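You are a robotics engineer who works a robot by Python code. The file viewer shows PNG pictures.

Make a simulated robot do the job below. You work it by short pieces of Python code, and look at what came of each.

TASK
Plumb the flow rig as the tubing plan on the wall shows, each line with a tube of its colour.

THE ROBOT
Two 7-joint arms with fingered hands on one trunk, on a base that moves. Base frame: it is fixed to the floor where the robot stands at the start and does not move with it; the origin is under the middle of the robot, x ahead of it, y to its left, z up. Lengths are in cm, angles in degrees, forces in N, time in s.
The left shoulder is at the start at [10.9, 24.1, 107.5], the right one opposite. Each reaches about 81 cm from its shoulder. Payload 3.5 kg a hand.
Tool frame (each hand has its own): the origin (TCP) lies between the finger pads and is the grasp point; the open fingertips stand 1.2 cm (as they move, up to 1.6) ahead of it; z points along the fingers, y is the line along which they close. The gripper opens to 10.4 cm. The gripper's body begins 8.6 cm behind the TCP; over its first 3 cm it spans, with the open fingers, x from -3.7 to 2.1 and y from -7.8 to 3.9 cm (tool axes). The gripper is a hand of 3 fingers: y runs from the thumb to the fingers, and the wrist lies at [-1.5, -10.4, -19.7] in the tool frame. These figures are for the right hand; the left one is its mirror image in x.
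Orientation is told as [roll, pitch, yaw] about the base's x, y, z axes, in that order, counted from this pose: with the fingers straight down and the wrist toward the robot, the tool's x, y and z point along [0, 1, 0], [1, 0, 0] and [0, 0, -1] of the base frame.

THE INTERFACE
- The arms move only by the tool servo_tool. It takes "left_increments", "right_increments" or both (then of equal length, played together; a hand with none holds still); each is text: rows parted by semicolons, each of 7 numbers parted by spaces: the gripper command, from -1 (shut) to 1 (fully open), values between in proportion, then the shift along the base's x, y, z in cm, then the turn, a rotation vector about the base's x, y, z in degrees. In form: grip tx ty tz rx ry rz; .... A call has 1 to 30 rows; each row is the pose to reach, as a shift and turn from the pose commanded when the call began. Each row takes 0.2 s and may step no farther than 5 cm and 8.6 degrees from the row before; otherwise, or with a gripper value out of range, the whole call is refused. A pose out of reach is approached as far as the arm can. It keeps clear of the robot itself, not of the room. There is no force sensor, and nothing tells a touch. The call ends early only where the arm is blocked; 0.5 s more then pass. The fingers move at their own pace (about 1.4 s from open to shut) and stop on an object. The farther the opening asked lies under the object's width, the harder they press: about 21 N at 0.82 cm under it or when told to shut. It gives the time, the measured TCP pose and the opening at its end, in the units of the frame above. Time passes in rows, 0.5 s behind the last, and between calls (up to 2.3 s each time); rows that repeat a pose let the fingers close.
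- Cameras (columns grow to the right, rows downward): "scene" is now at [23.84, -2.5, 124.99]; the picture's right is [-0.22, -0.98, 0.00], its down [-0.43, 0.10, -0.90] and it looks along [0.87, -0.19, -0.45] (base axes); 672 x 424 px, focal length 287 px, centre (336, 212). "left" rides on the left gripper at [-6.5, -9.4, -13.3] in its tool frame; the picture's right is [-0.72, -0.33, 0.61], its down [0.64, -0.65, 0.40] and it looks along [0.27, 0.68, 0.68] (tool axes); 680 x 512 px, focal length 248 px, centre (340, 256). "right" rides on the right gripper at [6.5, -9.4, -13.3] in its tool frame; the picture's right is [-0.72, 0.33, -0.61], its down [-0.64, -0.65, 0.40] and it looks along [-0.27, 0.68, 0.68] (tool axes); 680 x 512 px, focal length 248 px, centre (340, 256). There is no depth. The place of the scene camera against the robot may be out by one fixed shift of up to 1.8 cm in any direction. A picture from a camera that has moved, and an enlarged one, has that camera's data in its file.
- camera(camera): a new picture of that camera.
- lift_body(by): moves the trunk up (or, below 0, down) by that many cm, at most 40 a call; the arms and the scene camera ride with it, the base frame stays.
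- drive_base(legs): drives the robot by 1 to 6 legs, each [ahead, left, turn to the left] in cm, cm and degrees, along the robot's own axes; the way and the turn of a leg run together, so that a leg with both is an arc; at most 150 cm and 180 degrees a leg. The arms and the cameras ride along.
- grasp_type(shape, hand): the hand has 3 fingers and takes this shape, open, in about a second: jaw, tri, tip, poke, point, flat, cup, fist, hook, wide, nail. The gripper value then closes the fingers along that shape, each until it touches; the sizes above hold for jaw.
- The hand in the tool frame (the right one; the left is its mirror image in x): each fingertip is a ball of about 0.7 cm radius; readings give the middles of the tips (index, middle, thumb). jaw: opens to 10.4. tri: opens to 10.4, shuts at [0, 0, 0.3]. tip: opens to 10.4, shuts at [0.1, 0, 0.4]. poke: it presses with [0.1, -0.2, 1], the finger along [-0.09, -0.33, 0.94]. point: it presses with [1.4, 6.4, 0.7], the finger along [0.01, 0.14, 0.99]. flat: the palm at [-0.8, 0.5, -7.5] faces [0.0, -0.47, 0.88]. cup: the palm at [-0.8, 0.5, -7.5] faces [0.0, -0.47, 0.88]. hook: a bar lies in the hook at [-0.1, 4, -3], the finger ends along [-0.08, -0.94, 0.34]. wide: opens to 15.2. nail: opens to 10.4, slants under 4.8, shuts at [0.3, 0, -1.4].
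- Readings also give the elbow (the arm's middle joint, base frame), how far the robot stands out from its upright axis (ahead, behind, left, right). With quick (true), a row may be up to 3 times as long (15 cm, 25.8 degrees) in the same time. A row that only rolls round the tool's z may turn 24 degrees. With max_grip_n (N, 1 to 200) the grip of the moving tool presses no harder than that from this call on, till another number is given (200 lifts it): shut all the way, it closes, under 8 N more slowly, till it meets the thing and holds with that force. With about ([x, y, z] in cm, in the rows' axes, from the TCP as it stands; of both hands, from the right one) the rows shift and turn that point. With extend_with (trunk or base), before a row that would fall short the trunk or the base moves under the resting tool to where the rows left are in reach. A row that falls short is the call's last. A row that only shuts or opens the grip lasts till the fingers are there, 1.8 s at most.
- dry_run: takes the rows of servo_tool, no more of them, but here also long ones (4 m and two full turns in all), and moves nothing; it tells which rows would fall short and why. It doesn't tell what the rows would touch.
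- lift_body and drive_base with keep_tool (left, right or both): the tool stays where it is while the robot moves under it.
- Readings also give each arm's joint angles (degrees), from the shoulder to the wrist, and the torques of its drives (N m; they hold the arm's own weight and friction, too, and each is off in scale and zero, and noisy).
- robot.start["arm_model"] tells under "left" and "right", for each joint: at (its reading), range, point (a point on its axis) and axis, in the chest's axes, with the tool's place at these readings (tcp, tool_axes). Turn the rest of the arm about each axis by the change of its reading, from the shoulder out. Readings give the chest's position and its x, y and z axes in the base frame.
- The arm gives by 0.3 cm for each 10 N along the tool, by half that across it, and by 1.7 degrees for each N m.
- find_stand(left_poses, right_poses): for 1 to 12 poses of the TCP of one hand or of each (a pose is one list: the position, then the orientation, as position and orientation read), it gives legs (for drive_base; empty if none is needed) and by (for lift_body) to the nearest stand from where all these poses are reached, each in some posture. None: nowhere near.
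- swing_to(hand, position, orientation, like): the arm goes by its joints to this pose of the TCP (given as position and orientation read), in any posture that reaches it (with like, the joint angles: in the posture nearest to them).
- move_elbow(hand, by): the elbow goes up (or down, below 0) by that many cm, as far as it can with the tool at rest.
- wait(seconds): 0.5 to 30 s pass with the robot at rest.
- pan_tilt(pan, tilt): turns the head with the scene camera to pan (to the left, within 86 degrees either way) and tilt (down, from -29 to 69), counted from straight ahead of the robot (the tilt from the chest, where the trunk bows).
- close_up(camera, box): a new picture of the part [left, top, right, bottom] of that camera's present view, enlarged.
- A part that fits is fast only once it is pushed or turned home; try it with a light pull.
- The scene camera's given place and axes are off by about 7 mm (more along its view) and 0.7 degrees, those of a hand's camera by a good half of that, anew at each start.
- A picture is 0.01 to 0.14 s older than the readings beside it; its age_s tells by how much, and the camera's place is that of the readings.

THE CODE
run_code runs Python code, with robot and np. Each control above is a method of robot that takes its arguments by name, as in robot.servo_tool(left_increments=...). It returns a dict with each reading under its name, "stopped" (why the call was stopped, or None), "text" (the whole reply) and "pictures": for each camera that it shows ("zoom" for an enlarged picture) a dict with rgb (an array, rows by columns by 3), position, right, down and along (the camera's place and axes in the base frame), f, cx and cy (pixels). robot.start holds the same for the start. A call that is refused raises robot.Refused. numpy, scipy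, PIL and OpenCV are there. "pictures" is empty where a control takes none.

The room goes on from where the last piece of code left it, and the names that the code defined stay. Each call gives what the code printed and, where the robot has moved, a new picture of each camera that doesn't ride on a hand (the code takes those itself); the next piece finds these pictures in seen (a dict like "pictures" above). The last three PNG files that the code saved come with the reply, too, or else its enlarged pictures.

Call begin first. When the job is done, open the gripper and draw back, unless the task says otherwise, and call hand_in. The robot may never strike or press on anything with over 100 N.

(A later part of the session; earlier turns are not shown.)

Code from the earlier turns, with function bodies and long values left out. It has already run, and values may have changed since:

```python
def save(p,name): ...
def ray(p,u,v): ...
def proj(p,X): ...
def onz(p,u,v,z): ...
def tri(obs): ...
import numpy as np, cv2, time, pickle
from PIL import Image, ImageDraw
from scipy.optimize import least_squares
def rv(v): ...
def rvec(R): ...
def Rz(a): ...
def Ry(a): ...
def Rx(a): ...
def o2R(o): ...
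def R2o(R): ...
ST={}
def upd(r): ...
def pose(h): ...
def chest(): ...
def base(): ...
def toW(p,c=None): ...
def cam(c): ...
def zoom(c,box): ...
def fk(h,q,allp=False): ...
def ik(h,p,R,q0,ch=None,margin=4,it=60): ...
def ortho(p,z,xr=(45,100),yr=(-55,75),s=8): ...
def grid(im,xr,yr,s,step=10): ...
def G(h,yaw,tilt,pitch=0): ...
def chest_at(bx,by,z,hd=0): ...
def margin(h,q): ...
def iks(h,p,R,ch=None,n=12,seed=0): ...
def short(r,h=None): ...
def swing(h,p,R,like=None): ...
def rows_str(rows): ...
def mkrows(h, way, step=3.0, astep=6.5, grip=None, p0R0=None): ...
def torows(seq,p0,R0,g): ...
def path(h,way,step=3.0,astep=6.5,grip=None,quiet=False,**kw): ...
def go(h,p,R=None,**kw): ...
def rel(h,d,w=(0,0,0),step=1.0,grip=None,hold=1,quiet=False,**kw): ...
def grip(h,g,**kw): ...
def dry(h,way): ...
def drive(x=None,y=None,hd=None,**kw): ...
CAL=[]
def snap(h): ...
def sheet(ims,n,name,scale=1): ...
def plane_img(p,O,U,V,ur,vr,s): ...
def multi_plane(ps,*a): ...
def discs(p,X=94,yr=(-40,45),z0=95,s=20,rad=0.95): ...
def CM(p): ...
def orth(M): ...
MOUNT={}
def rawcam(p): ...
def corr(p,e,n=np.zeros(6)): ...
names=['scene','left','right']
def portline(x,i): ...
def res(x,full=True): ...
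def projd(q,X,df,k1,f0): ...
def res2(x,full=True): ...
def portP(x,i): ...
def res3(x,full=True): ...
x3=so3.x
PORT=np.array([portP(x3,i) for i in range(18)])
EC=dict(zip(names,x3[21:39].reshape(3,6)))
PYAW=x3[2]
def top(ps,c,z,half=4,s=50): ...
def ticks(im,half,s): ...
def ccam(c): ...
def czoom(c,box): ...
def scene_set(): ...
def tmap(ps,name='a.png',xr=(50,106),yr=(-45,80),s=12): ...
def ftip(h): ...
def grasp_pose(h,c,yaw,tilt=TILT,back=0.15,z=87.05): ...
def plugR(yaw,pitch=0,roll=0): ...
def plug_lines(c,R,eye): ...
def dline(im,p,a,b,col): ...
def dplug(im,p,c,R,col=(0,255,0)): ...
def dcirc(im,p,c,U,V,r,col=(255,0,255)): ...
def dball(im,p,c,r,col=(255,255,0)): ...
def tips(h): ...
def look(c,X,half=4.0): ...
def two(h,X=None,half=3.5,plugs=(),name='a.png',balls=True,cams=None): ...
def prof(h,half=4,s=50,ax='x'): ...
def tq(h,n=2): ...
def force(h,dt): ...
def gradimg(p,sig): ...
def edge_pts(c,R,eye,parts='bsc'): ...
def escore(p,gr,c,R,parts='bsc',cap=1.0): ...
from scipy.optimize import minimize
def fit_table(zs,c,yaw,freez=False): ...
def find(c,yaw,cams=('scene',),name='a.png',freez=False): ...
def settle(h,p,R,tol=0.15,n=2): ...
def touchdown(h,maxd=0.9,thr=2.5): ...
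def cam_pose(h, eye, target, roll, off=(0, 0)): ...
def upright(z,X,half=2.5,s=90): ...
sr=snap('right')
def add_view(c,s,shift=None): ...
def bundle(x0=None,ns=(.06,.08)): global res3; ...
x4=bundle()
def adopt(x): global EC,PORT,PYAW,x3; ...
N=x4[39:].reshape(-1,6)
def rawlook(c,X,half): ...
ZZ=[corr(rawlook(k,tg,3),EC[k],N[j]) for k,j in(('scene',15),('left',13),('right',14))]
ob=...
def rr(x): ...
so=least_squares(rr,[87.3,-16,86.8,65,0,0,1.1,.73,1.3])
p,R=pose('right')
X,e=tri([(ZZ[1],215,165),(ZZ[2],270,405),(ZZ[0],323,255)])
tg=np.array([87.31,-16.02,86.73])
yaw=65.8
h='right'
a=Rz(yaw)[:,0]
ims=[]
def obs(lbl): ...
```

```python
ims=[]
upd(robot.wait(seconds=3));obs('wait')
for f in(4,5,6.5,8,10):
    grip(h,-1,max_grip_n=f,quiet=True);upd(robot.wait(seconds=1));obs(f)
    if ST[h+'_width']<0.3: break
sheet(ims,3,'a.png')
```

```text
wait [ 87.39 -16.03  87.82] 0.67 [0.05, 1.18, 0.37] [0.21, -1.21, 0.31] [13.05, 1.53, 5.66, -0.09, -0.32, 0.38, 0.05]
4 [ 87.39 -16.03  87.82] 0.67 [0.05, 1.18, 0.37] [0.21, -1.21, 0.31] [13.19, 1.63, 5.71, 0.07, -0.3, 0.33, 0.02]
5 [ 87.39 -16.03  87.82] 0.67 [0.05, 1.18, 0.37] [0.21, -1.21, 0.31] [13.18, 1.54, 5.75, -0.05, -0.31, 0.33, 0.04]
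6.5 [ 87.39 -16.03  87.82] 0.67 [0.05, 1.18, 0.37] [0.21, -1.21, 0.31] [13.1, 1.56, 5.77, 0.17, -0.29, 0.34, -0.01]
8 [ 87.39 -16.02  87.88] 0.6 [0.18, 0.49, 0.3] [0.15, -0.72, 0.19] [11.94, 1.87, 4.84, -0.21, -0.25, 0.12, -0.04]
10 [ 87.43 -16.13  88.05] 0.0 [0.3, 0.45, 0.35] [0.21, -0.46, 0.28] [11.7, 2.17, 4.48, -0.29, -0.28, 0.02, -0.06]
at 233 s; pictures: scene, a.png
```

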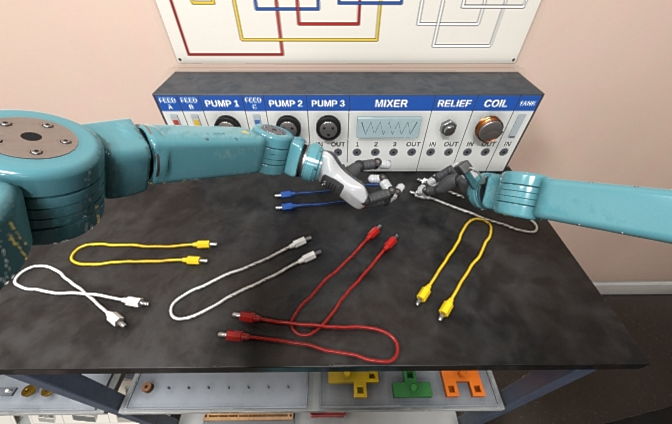

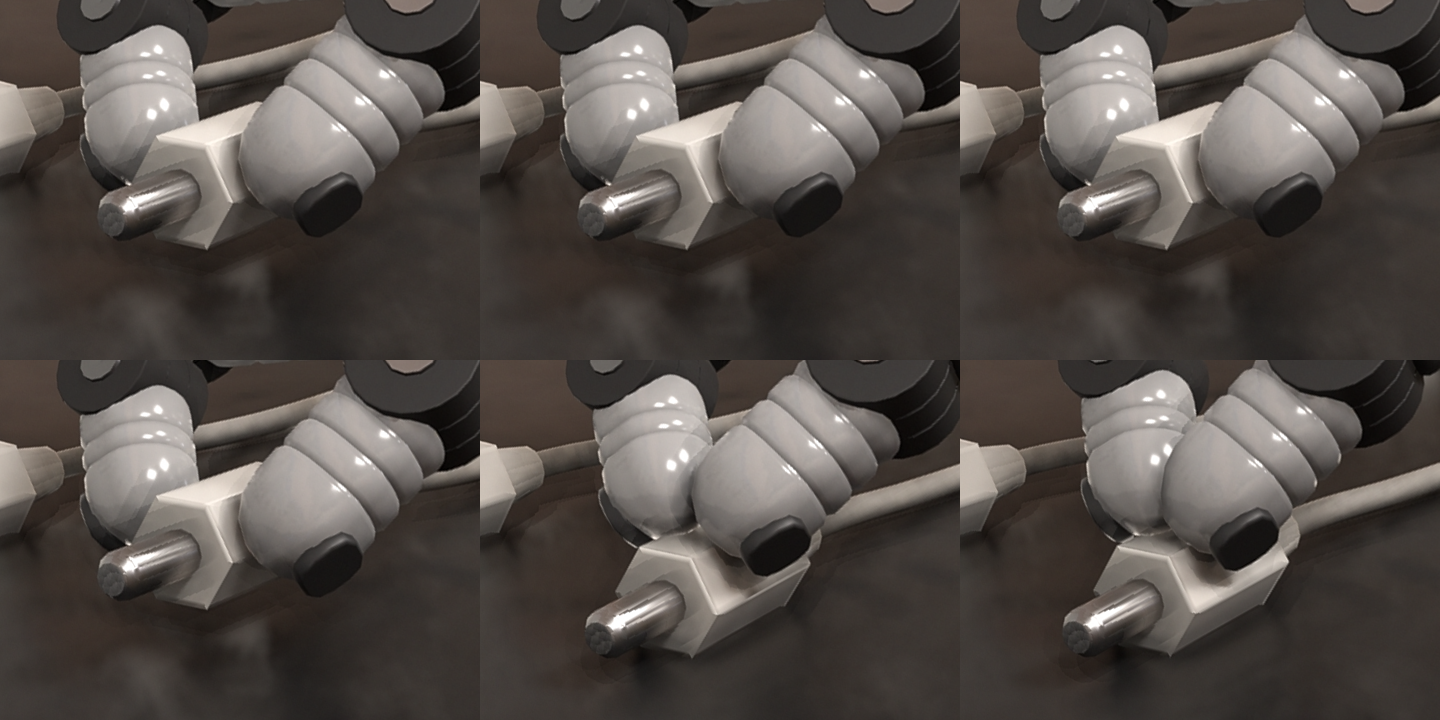

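```python
rel(h,[0,0,1],quiet=True);grip(h,-0.47,quiet=True,max_grip_n=200);rel(h,[-1,-3,4],quiet=True)
c,yaw=find([87.3,-15.9],66,('scene','left'),'b.png')
FT=np.array([0.08,0,0.25])
TILT=60
p,R=grasp_pose(h,c,yaw,TILT,back=0.0,z=86.9)
path(h,[(p+[0,0,3],R)]);go(h,p+[0,0,.6],R,step=1,quiet=True);settle(h,p+[0,0,.6],R)
touchdown(h,1.2)
ims=[];tg=c;obs('open')
zs=two(h,cams=('left','right'),plugs=[(c,plugR(yaw))],name='c.png')
sheet(ims,1,'a.png')
```

```text
plug [ 87.45 -15.96  86.73] 63.4 score 0.59 [0.45 0.89 0.  ]
right p [ 87.19 -16.42  90.01] w 2.81 q [ 69.  52. -84.  86.   9. -14. 140.] elb [ 47. -41. 108.]
["right joints allow a turn about the tool's z of: [110.0, -80.0]"]
  err 0.27 cm 0.1 deg
touch cmd 86.79 z 86.97 [-0.17 -0.    3.83] 0.0900000000000003
open [ 87.56 -16.07  86.97] 2.83 [-0.04, 2.13, 0.37] [-0.01, -2.13, 0.3] [10.17, 4.79, 3.57, 0.85, -0.2, -0.05, -0.14]
at 247 s; pictures: scene, b.png, c.png, a.png
```

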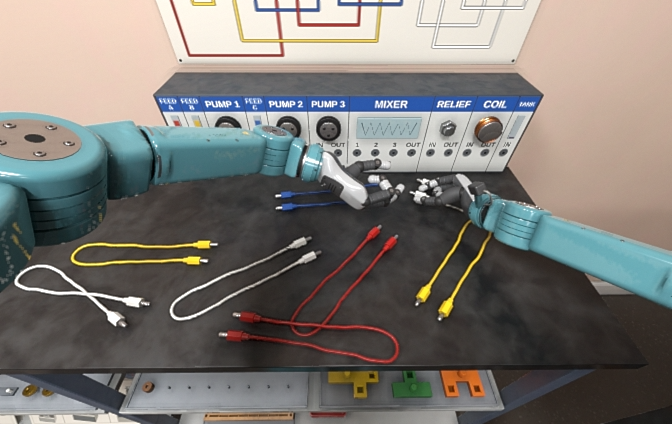

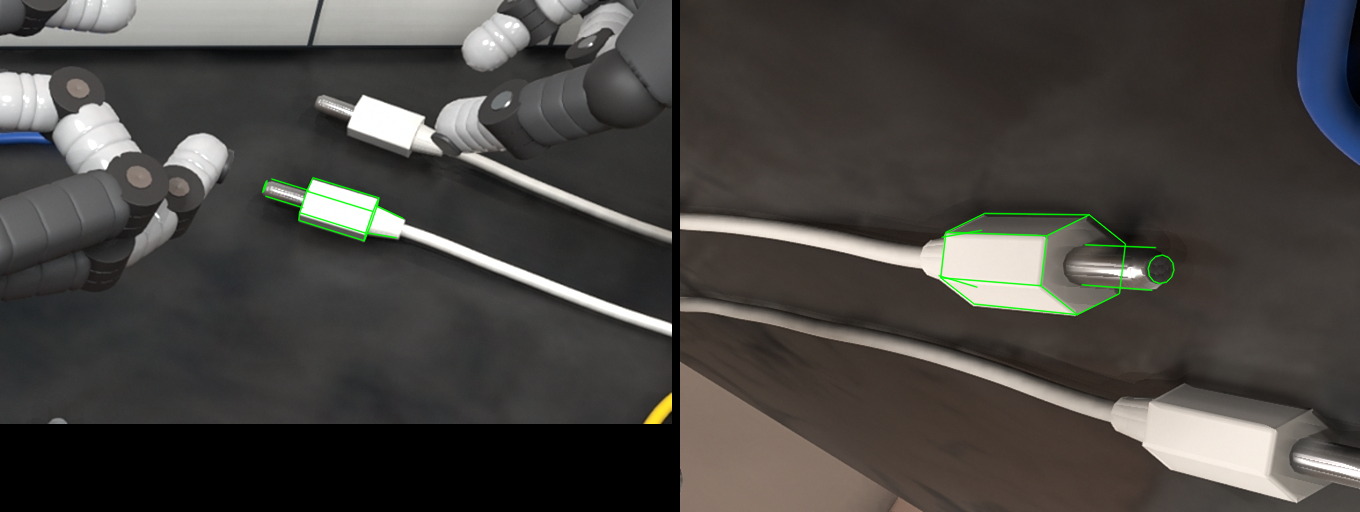

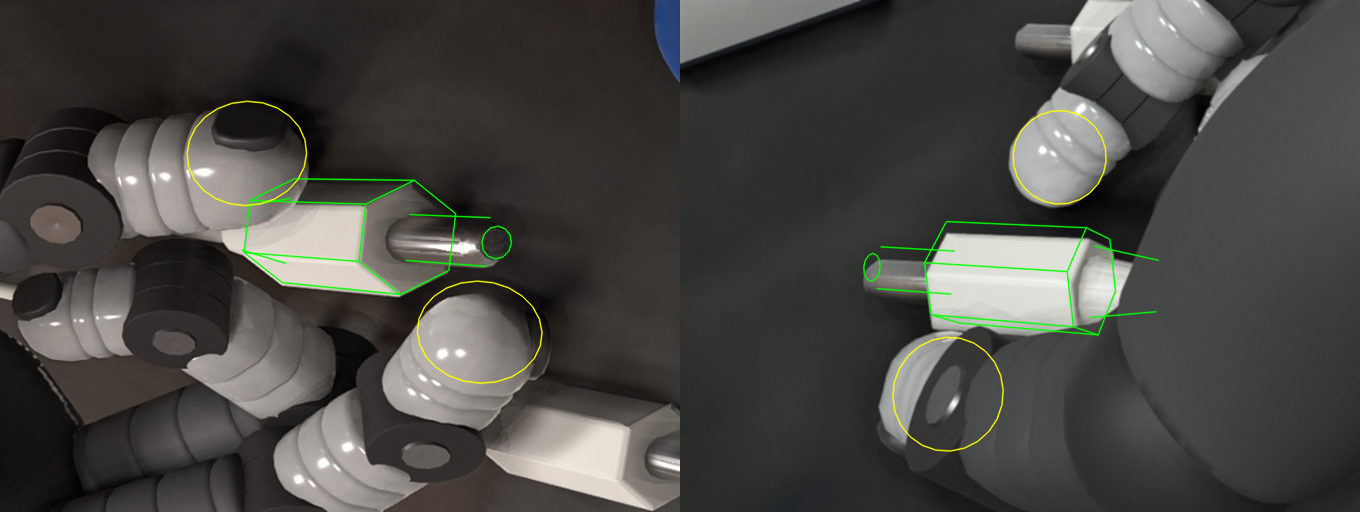

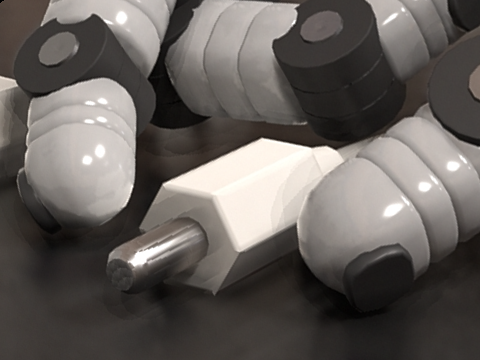

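```python
R=pose(h)[1]
rel(h,[0,0,.3],quiet=True);rel(h,-.25*R[:,1],quiet=True);rel(h,[0,0,-.3],step=.15,quiet=True)
ims=[];obs('open')
grip(h,-1,max_grip_n=3,quiet=True);upd(robot.wait(seconds=1));obs('3N')
rel(h,[0,0,.4],quiet=True);obs('up');rel(h,[0,0,.4],quiet=True);obs('up')
upd(robot.wait(seconds=2));obs('wait')
sheet(ims,3,'a.png')
```

```text
open [ 87.31 -16.09  87.07] 2.78 [-0.04, 2.13, 0.37] [0.01, -2.17, 0.25] [9.62, 2.82, 4.46, 1.32, -0.31, 0.28, -0.15]
3N [ 87.3  -15.95  87.03] 0.7 [0.09, 1.14, 0.49] [0.06, -1.5, 0.36] [10.34, 4.33, 3.88, 1.0, -0.2, 0.15, -0.1]
up [ 87.45 -16.1   87.3 ] 0.65 [0.09, 1.14, 0.49] [0.05, -1.35, 0.32] [12.29, 4.45, 5.24, 1.67, -0.15, 0.31, 0.01]
up [ 87.49 -15.99  87.64] 0.92 [0.03, 1.05, 0.42] [0.11, -1.41, 0.32] [12.27, 4.54, 5.45, 1.49, -0.15, 0.32, 0.01]
wait [ 87.5  -16.    87.64] 0.73 [0.15, 1.18, 0.54] [0.11, -1.41, 0.32] [11.97, 4.06, 5.62, 1.42, -0.22, 0.36, 0.05]
at 254 s; pictures: scene, a.png
```

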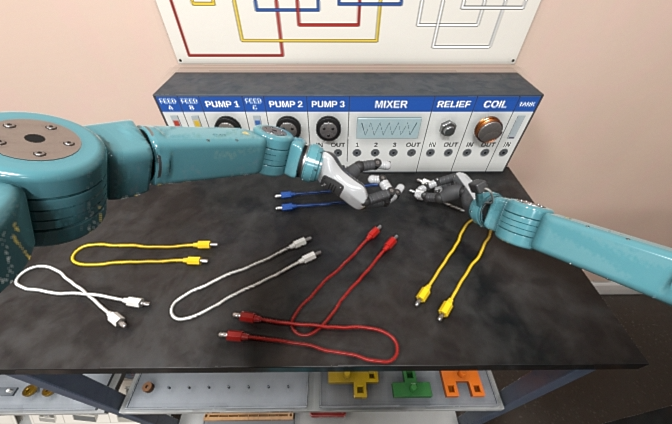

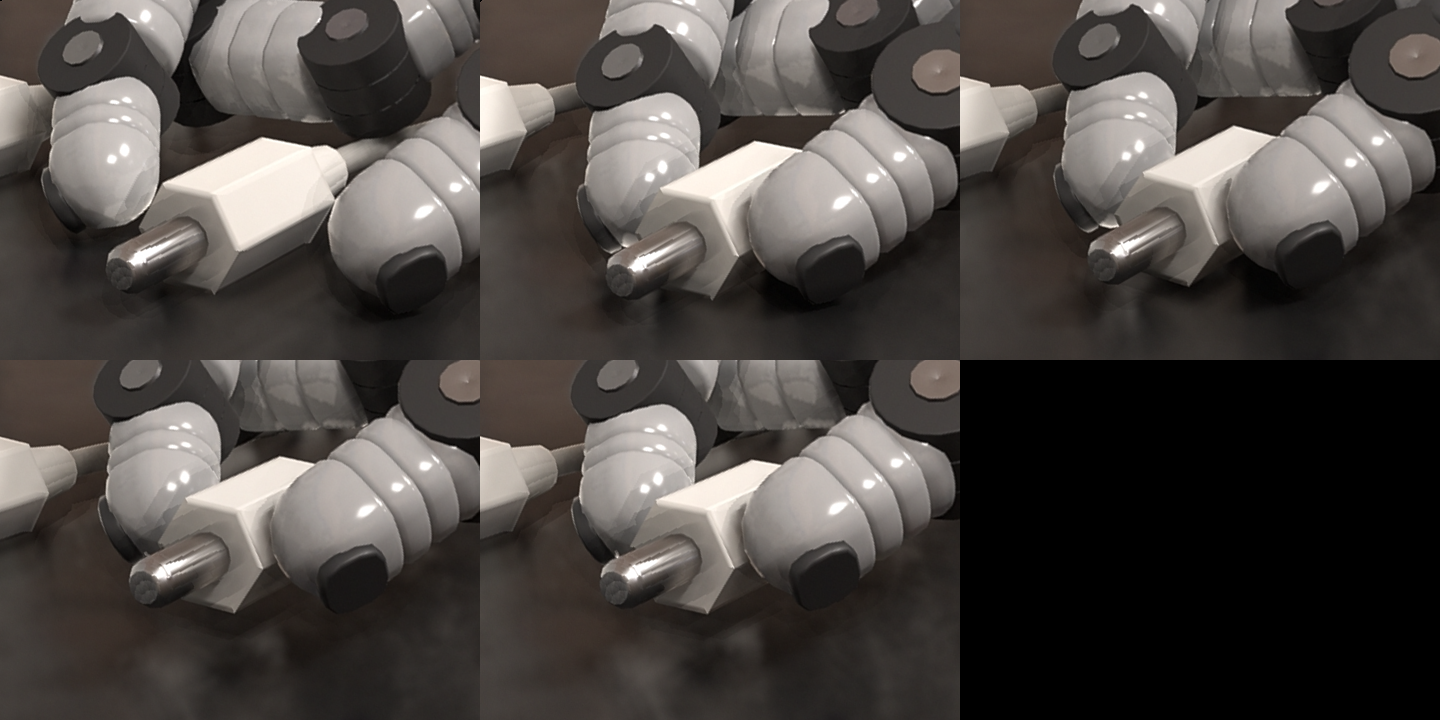

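```python
rel(h,[0,0,-.65],step=.3,quiet=True);grip(h,-0.5,quiet=True,max_grip_n=200);rel(h,[0,0,1.5],quiet=True);rel(h,[-1,-3,2],quiet=True)
c,yaw=find([87.4,-15.9],64,('scene','left'),'b.png')
def SG(h): return 1 if h=='right' else -1
def grasp_pose(h,c,yaw,tilt=None,back=0.0,z=86.9,roll=5):
    R=Rz(yaw)@Rx(roll*SG(h))@G(h,0,TILT if tilt is None else tilt);a=Rz(yaw)[:,0]
    return np.array([c[0],c[1],z])-a*back-R@(ftip(h)+[0,.08,0]),R
TILT=55
p,R=grasp_pose(h,c,yaw,roll=5.5)
path(h,[(p+[0,0,3],R)],quiet=True);go(h,p+[0,0,.5],R,step=1,quiet=True);settle(h,p+[0,0,.5],R)
touchdown(h,1.2,4)
ims=[];tg=c;obs('open')
grip(h,-1,max_grip_n=3,quiet=True);upd(robot.wait(seconds=1));obs('3N')
rel(h,[0,0,.4],quiet=True);obs('up');rel(h,[0,0,.4],quiet=True);obs('up')
upd(robot.wait(seconds=2));obs('wait')
sheet(ims,3,'a.png')
```

```text
plug [ 87.51 -16.07  86.73] 65.5 score 0.61 [0.41 0.91 0.  ]
touch cmd 86.82 z 87.17 [0.76 0.64 4.63] 0.1299999999999999
open [ 87.35 -16.15  87.17] 2.56 [-0.04, 1.87, 0.37] [0.1, -2.1, 0.34] [9.77, 2.54, 3.07, 0.0, -0.14, -0.21, -0.13]
3N [ 87.46 -16.18  87.06] 0.94 [0.2, 1.32, 0.37] [-0.03, -1.18, 0.28] [9.69, 2.01, 3.11, 0.81, -0.14, 0.22, -0.12]
up [ 87.36 -15.98  87.24] 0.94 [0.14, 1.18, 0.45] [-0.03, -1.18, 0.28] [13.0, 2.3, 4.94, 0.37, -0.07, 0.4, -0.03]
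up [ 87.35 -16.26  87.67] 0.98 [0.15, 0.98, 0.32] [0.01, -1.0, 0.2] [12.65, 2.3, 5.34, 0.14, -0.2, 0.39, 0.01]
wait [ 87.34 -16.28  87.68] 0.68 [0.12, 0.93, 0.49] [-0.07, -0.87, 0.28] [12.1, 2.26, 4.76, 0.31, -0.19, 0.26, -0.03]
at 275 s; pictures: scene, b.png, a.png
```

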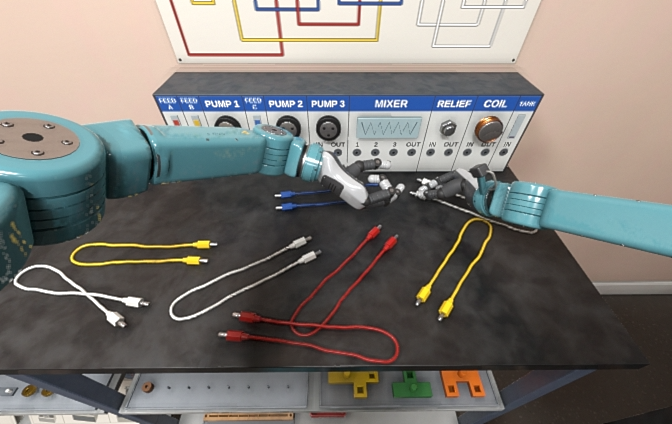

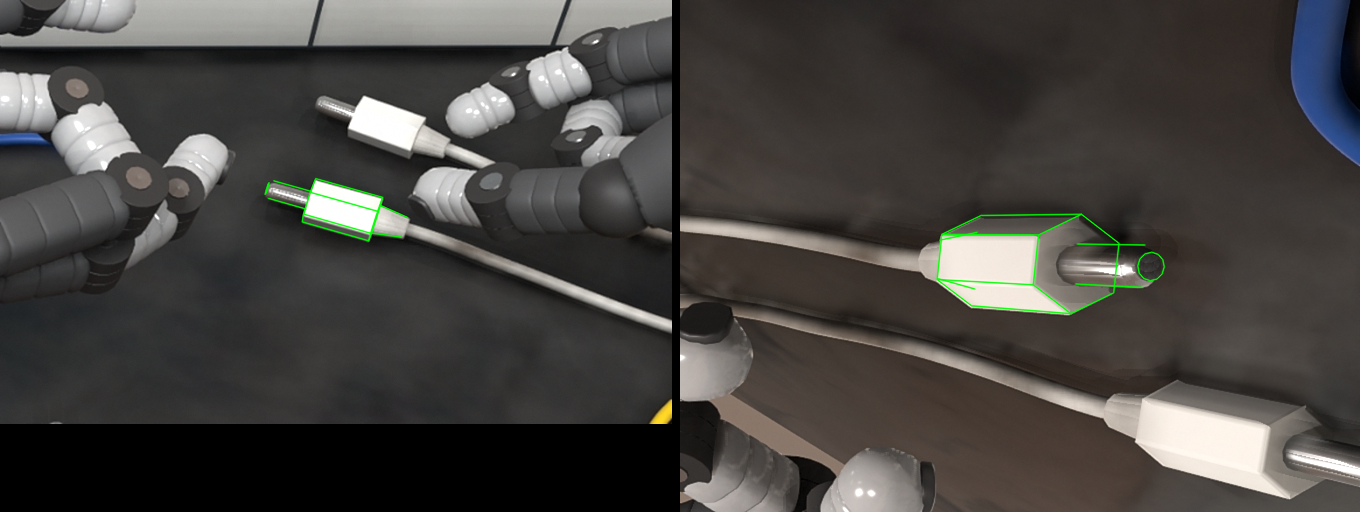

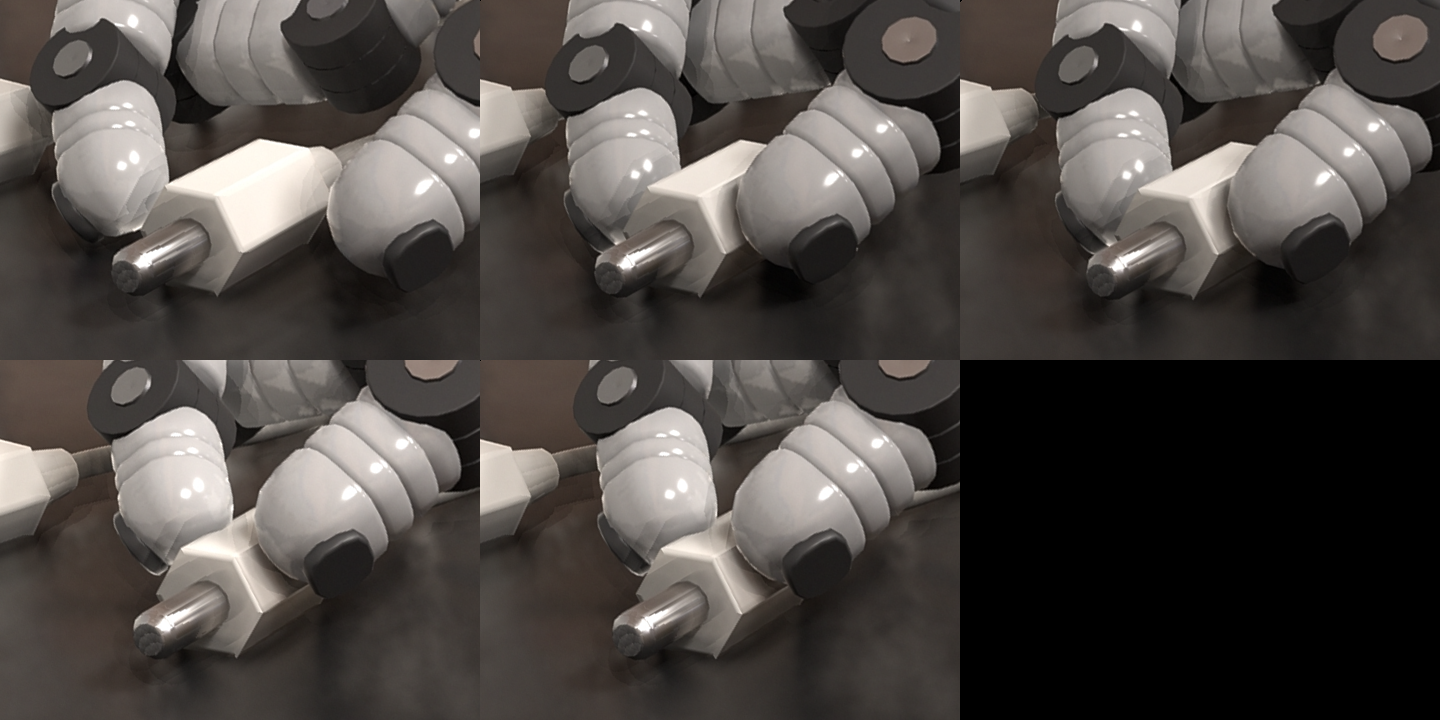

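```python
grip(h,-0.5,quiet=True,max_grip_n=200);rel(h,[0,0,2],quiet=True);rel(h,[-2,-4,3],quiet=True)
c,yaw=find([87.4,-15.9],64,('scene','left'),'b.png')
upd(robot.grasp_type(shape='nail',hand=h));grip(h,-0.53,quiet=True);upd(robot.wait(seconds=.5));print(ST['right_fingertips'],ST['right_width'])
FT=np.array([0.28,0,-1.5]);TILT=30
p,R=grasp_pose(h,c,yaw,roll=0)
path(h,[(p+[0,0,3],R)],quiet=True);go(h,p+[0,0,.7],R,step=1,quiet=True);settle(h,p+[0,0,.7],R)
ims=[];tg=c;obs('open');sheet(ims,1,'a.png');two(h,name='c.png');
```

```text
plug [ 87.32 -16.05  86.73] 65.9 score 0.60 [0.41 0.91 0.  ]
[[0.18, 1.97, -1.43], [-0.88, -0.41, -4.71], [0.22, -2.04, -1.48]] 2.51
open [ 87.27 -15.58  86.19] 2.51 [0.18, 1.97, -1.43] [0.22, -2.04, -1.48] [14.23, -0.05, 4.76, -1.2, -0.27, 0.31, 0.05]
at 287 s; pictures: scene, b.png, a.png, c.png
```

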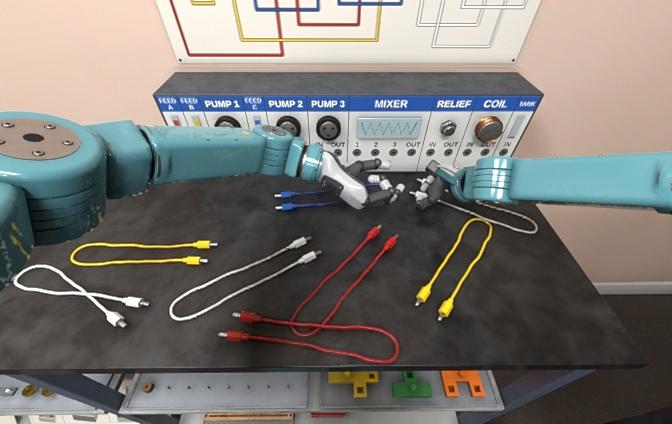

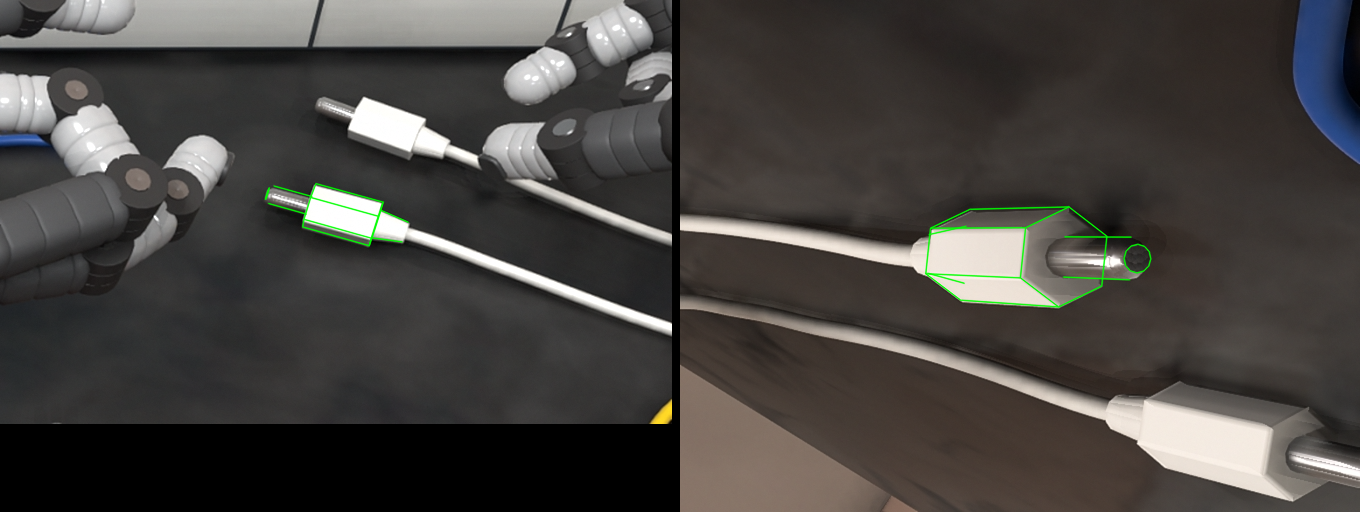

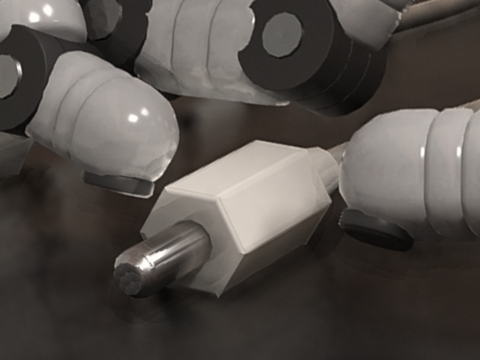

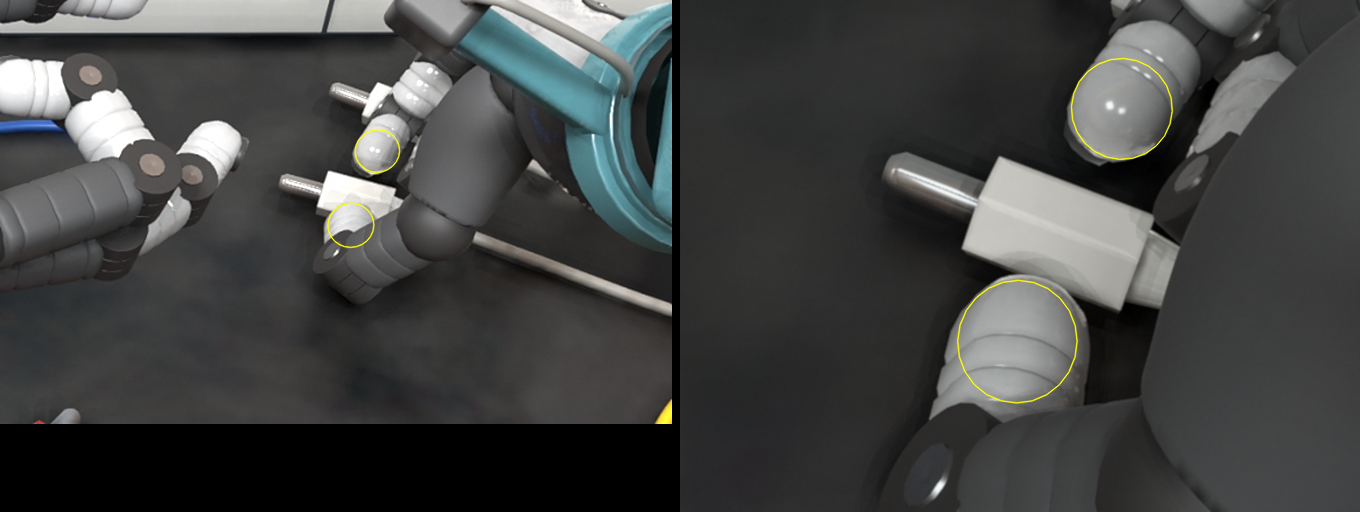

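```python
touchdown(h,1.2,3)
ims=[];obs('open')
grip(h,-1,max_grip_n=5,quiet=True);upd(robot.wait(seconds=.5));obs('5N')
rel(h,[0,0,.4],quiet=True);obs('up');rel(h,[0,0,.5],quiet=True);obs('up')
for f in (10,20):
    grip(h,-1,max_grip_n=f,quiet=True);upd(robot.wait(seconds=1));obs(f)
    if ST[h+'_width']<0.3: break
sheet(ims,3,'a.png')
```

```text
touch cmd 85.11 z 85.46 [-0.96 -0.3   7.06] 0.1100000000000001
open [ 87.22 -15.73  85.46] 2.44 [0.2, 1.89, -1.46] [0.21, -1.93, -1.55] [9.76, 0.45, 2.49, -0.54, -0.17, -0.12, -0.16]
5N [ 87.24 -15.59  85.35] 1.13 [0.41, 1.08, -1.46] [0.3, -1.38, -1.64] [10.69, 0.96, 3.13, -0.97, -0.12, -0.1, -0.03]
up [ 87.29 -15.8   85.65] 1.07 [0.25, 1.09, -1.24] [0.3, -1.38, -1.64] [13.82, 0.5, 5.11, -1.04, -0.35, 0.29, 0.07]
up [ 87.36 -15.73  86.08] 1.02 [0.25, 1.09, -1.24] [0.3, -1.38, -1.64] [14.32, 0.24, 5.17, -0.72, -0.29, 0.24, 0.04]
10 [ 87.37 -15.7   86.08] 0.89 [0.3, 1.02, -1.45] [0.31, -1.37, -1.51] [13.77, 0.9, 5.11, -1.01, -0.31, 0.27, 0.02]
20 [ 87.37 -15.72  86.08] 0.75 [0.3, 1.02, -1.45] [0.31, -1.37, -1.51] [14.19, 0.83, 5.15, -0.89, -0.4, 0.26, 0.06]
at 305 s; pictures: scene, a.png
```

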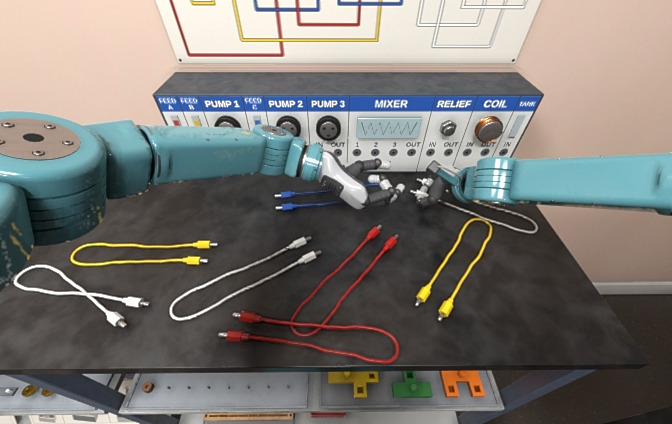

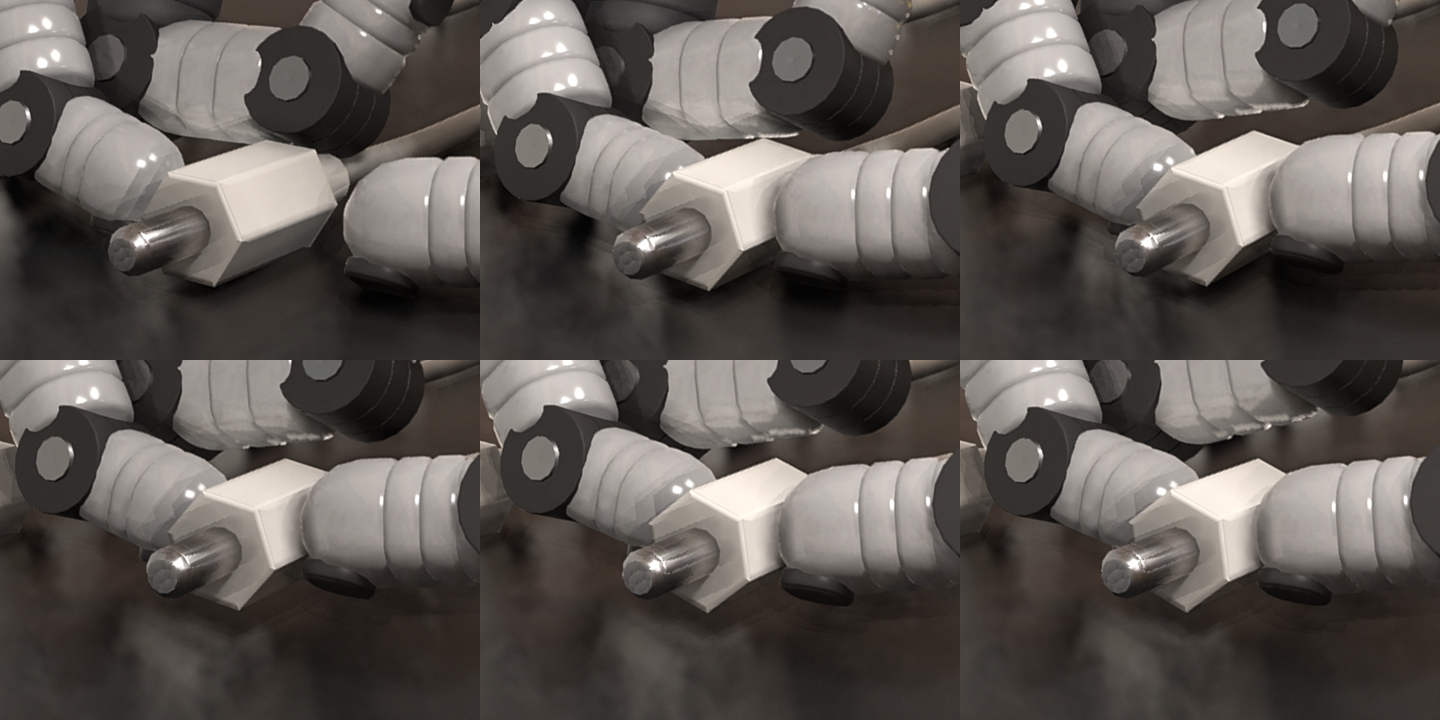

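```python
N=x4[39:].reshape(-1,6)
CC=[[corr(p,EC[c],N[k]) for p in s] for k,(c,s) in enumerate(CAL)]
def front(k,X,yr,s=16):
    im=multi_plane(CC[k],[X,0,92.08],[0,-1,0],[0,0,-1],(-yr[1],-yr[0]),(-15,7),s)[0]
    for y in range(yr[0],yr[1]+1,2):
        for z in range(-6,15,2): cv2.circle(im,(int((yr[1]-y)*s),int((15-z)*s)),2 if (y%10==0 or z==0) else 1,(255,0,0),-1)
    return im
sheet([front(0,96.4,(-42,42)),front(10,96.4,(-42,42))],1,'a.png')
sheet([CC[13][4]['rgb'],CC[14][2]['rgb'],CC[7][4]['rgb'],CC[1][1]['rgb']],2,'b.png')
```

```text
at 305 s; pictures: a.png, b.png
```

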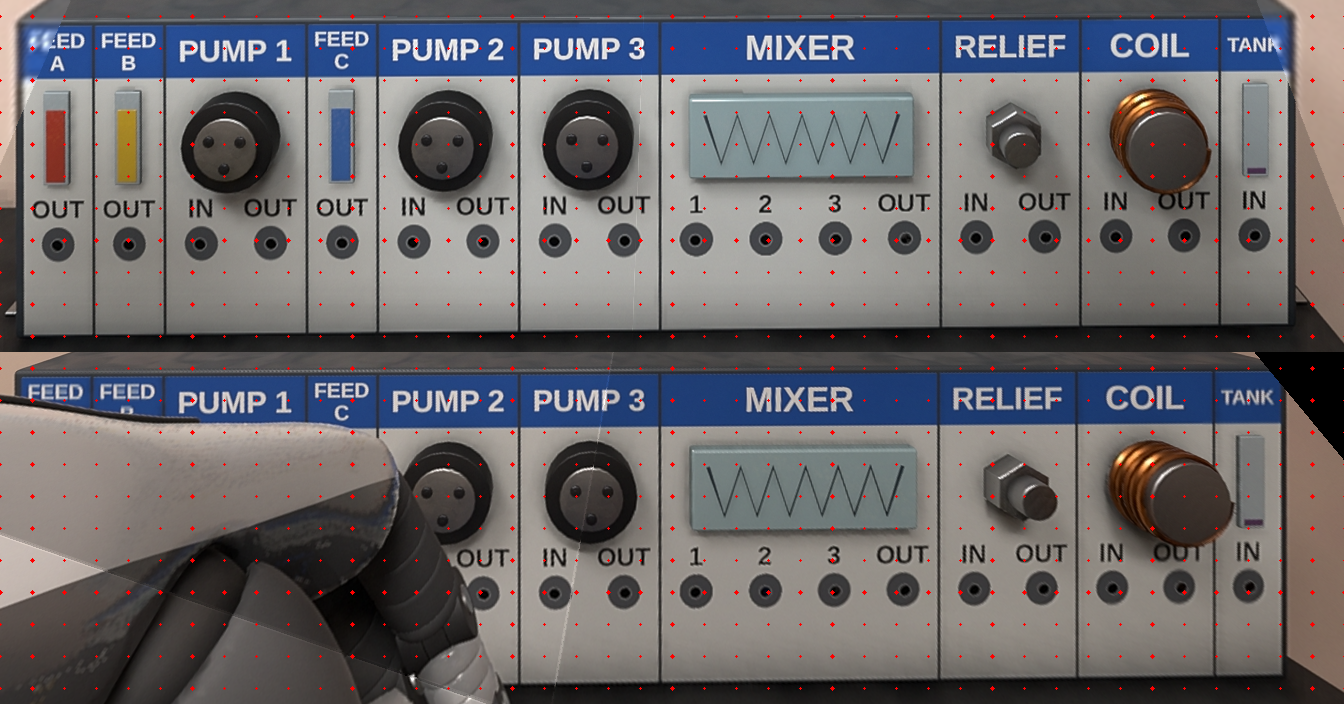

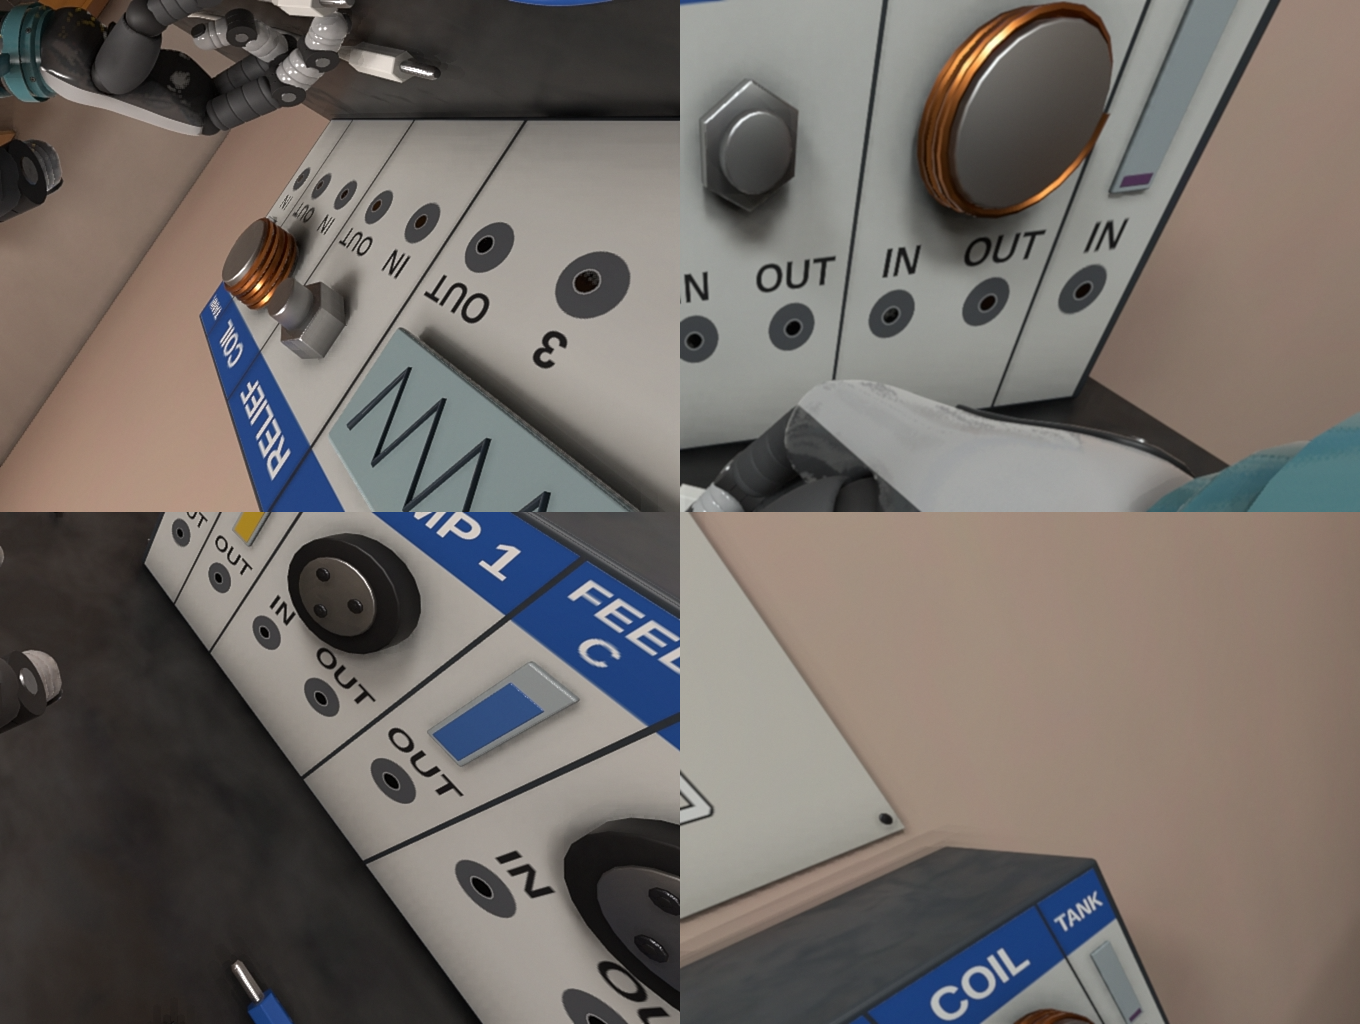

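```python
lib7=r'''
def fit_free(zs,c,R,parts='fs',rolls=(0,15,30,45),prior=None,sigs=(.15,.06,.03),verbose=False):
    best=None;GRS={sg:[gradimg(z,max(1,sg*z['f']/np.linalg.norm(z['position']-c))) for z in zs] for sg in sigs}
    def f(x): return c+R@x[:3],R@rv([x[5]*40,x[3]*25,x[4]*25])
    for r0 in rolls:
        x=np.array([0,0,0,0,0,r0/40.])
        for sg in sigs:
            def cost(y): return -np.mean([escore(z,g,*f(y),parts) for z,g in zip(zs,GRS[sg])])+(np.sum((y[:5]/prior)**2)*.01 if prior is not None else 0)
            for rep in range(2):
                so=minimize(cost,x,method='Nelder-Mead',options=dict(initial_simplex=np.r_[[x],x+np.eye(6)*sg*1.5*(-1)**rep],xatol=.004,fatol=2e-4,maxfev=500));x=so.x
        if verbose: print(r0,x,so.fun)
        if best is None or so.fun<best[1]: best=(x,so.fun)
    return (*f(best[0]),-best[1])
def show(zs,plugs,name='a.png',ports=(),scale=1):
    ims=[]
    for z in zs:
        im=z['rgb'].copy()
        for c,R in plugs: dplug(im,z,c,R)
        for P in ports: dcirc(im,z,P,[0,1,0],[0,0,1],1.0)
        ims.append(im)
    sheet(ims,len(ims),name,scale)
def yp(R): a=R[:,0];return np.degrees([np.arctan2(a[1],a[0]),np.arcsin(a[2])])
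'''
open('lib7.py','w').write(lib7);exec(lib7)
rel(h,[0,0,2.5],quiet=True)
p,R=pose(h);c0=p+R@[.28,0,-1.35]
zs=[look(k,c0,3) for k in('scene','left','right')]
t=time.time();c1,R1,sc=fit_free(zs,c0,plugR(yaw),verbose=True);print(time.time()-t)
print(R.T@(c1-p),yp(R1),yaw,sc)
show(zs,[(c1,R1)],scale=.9)
```

```text
0 [ 0.09  0.45  0.08  0.56 -0.47 -0.45] -0.3833656465426623
15 [ 0.08  0.53  0.05  0.5  -0.76  0.24] -0.3911104043825098
30 [ 0.11  0.34  0.03  0.24 -0.53  0.96] -0.40235089042393546
45 [ 0.11  0.37  0.01  0.14 -0.49  1.11] -0.39021186076999453
7.157594442367554
[ 0.39 -0.34 -1.32] [55.38 -9.78] 65.91807084642733 0.40235089042393546
at 306 s; pictures: scene, a.png
```

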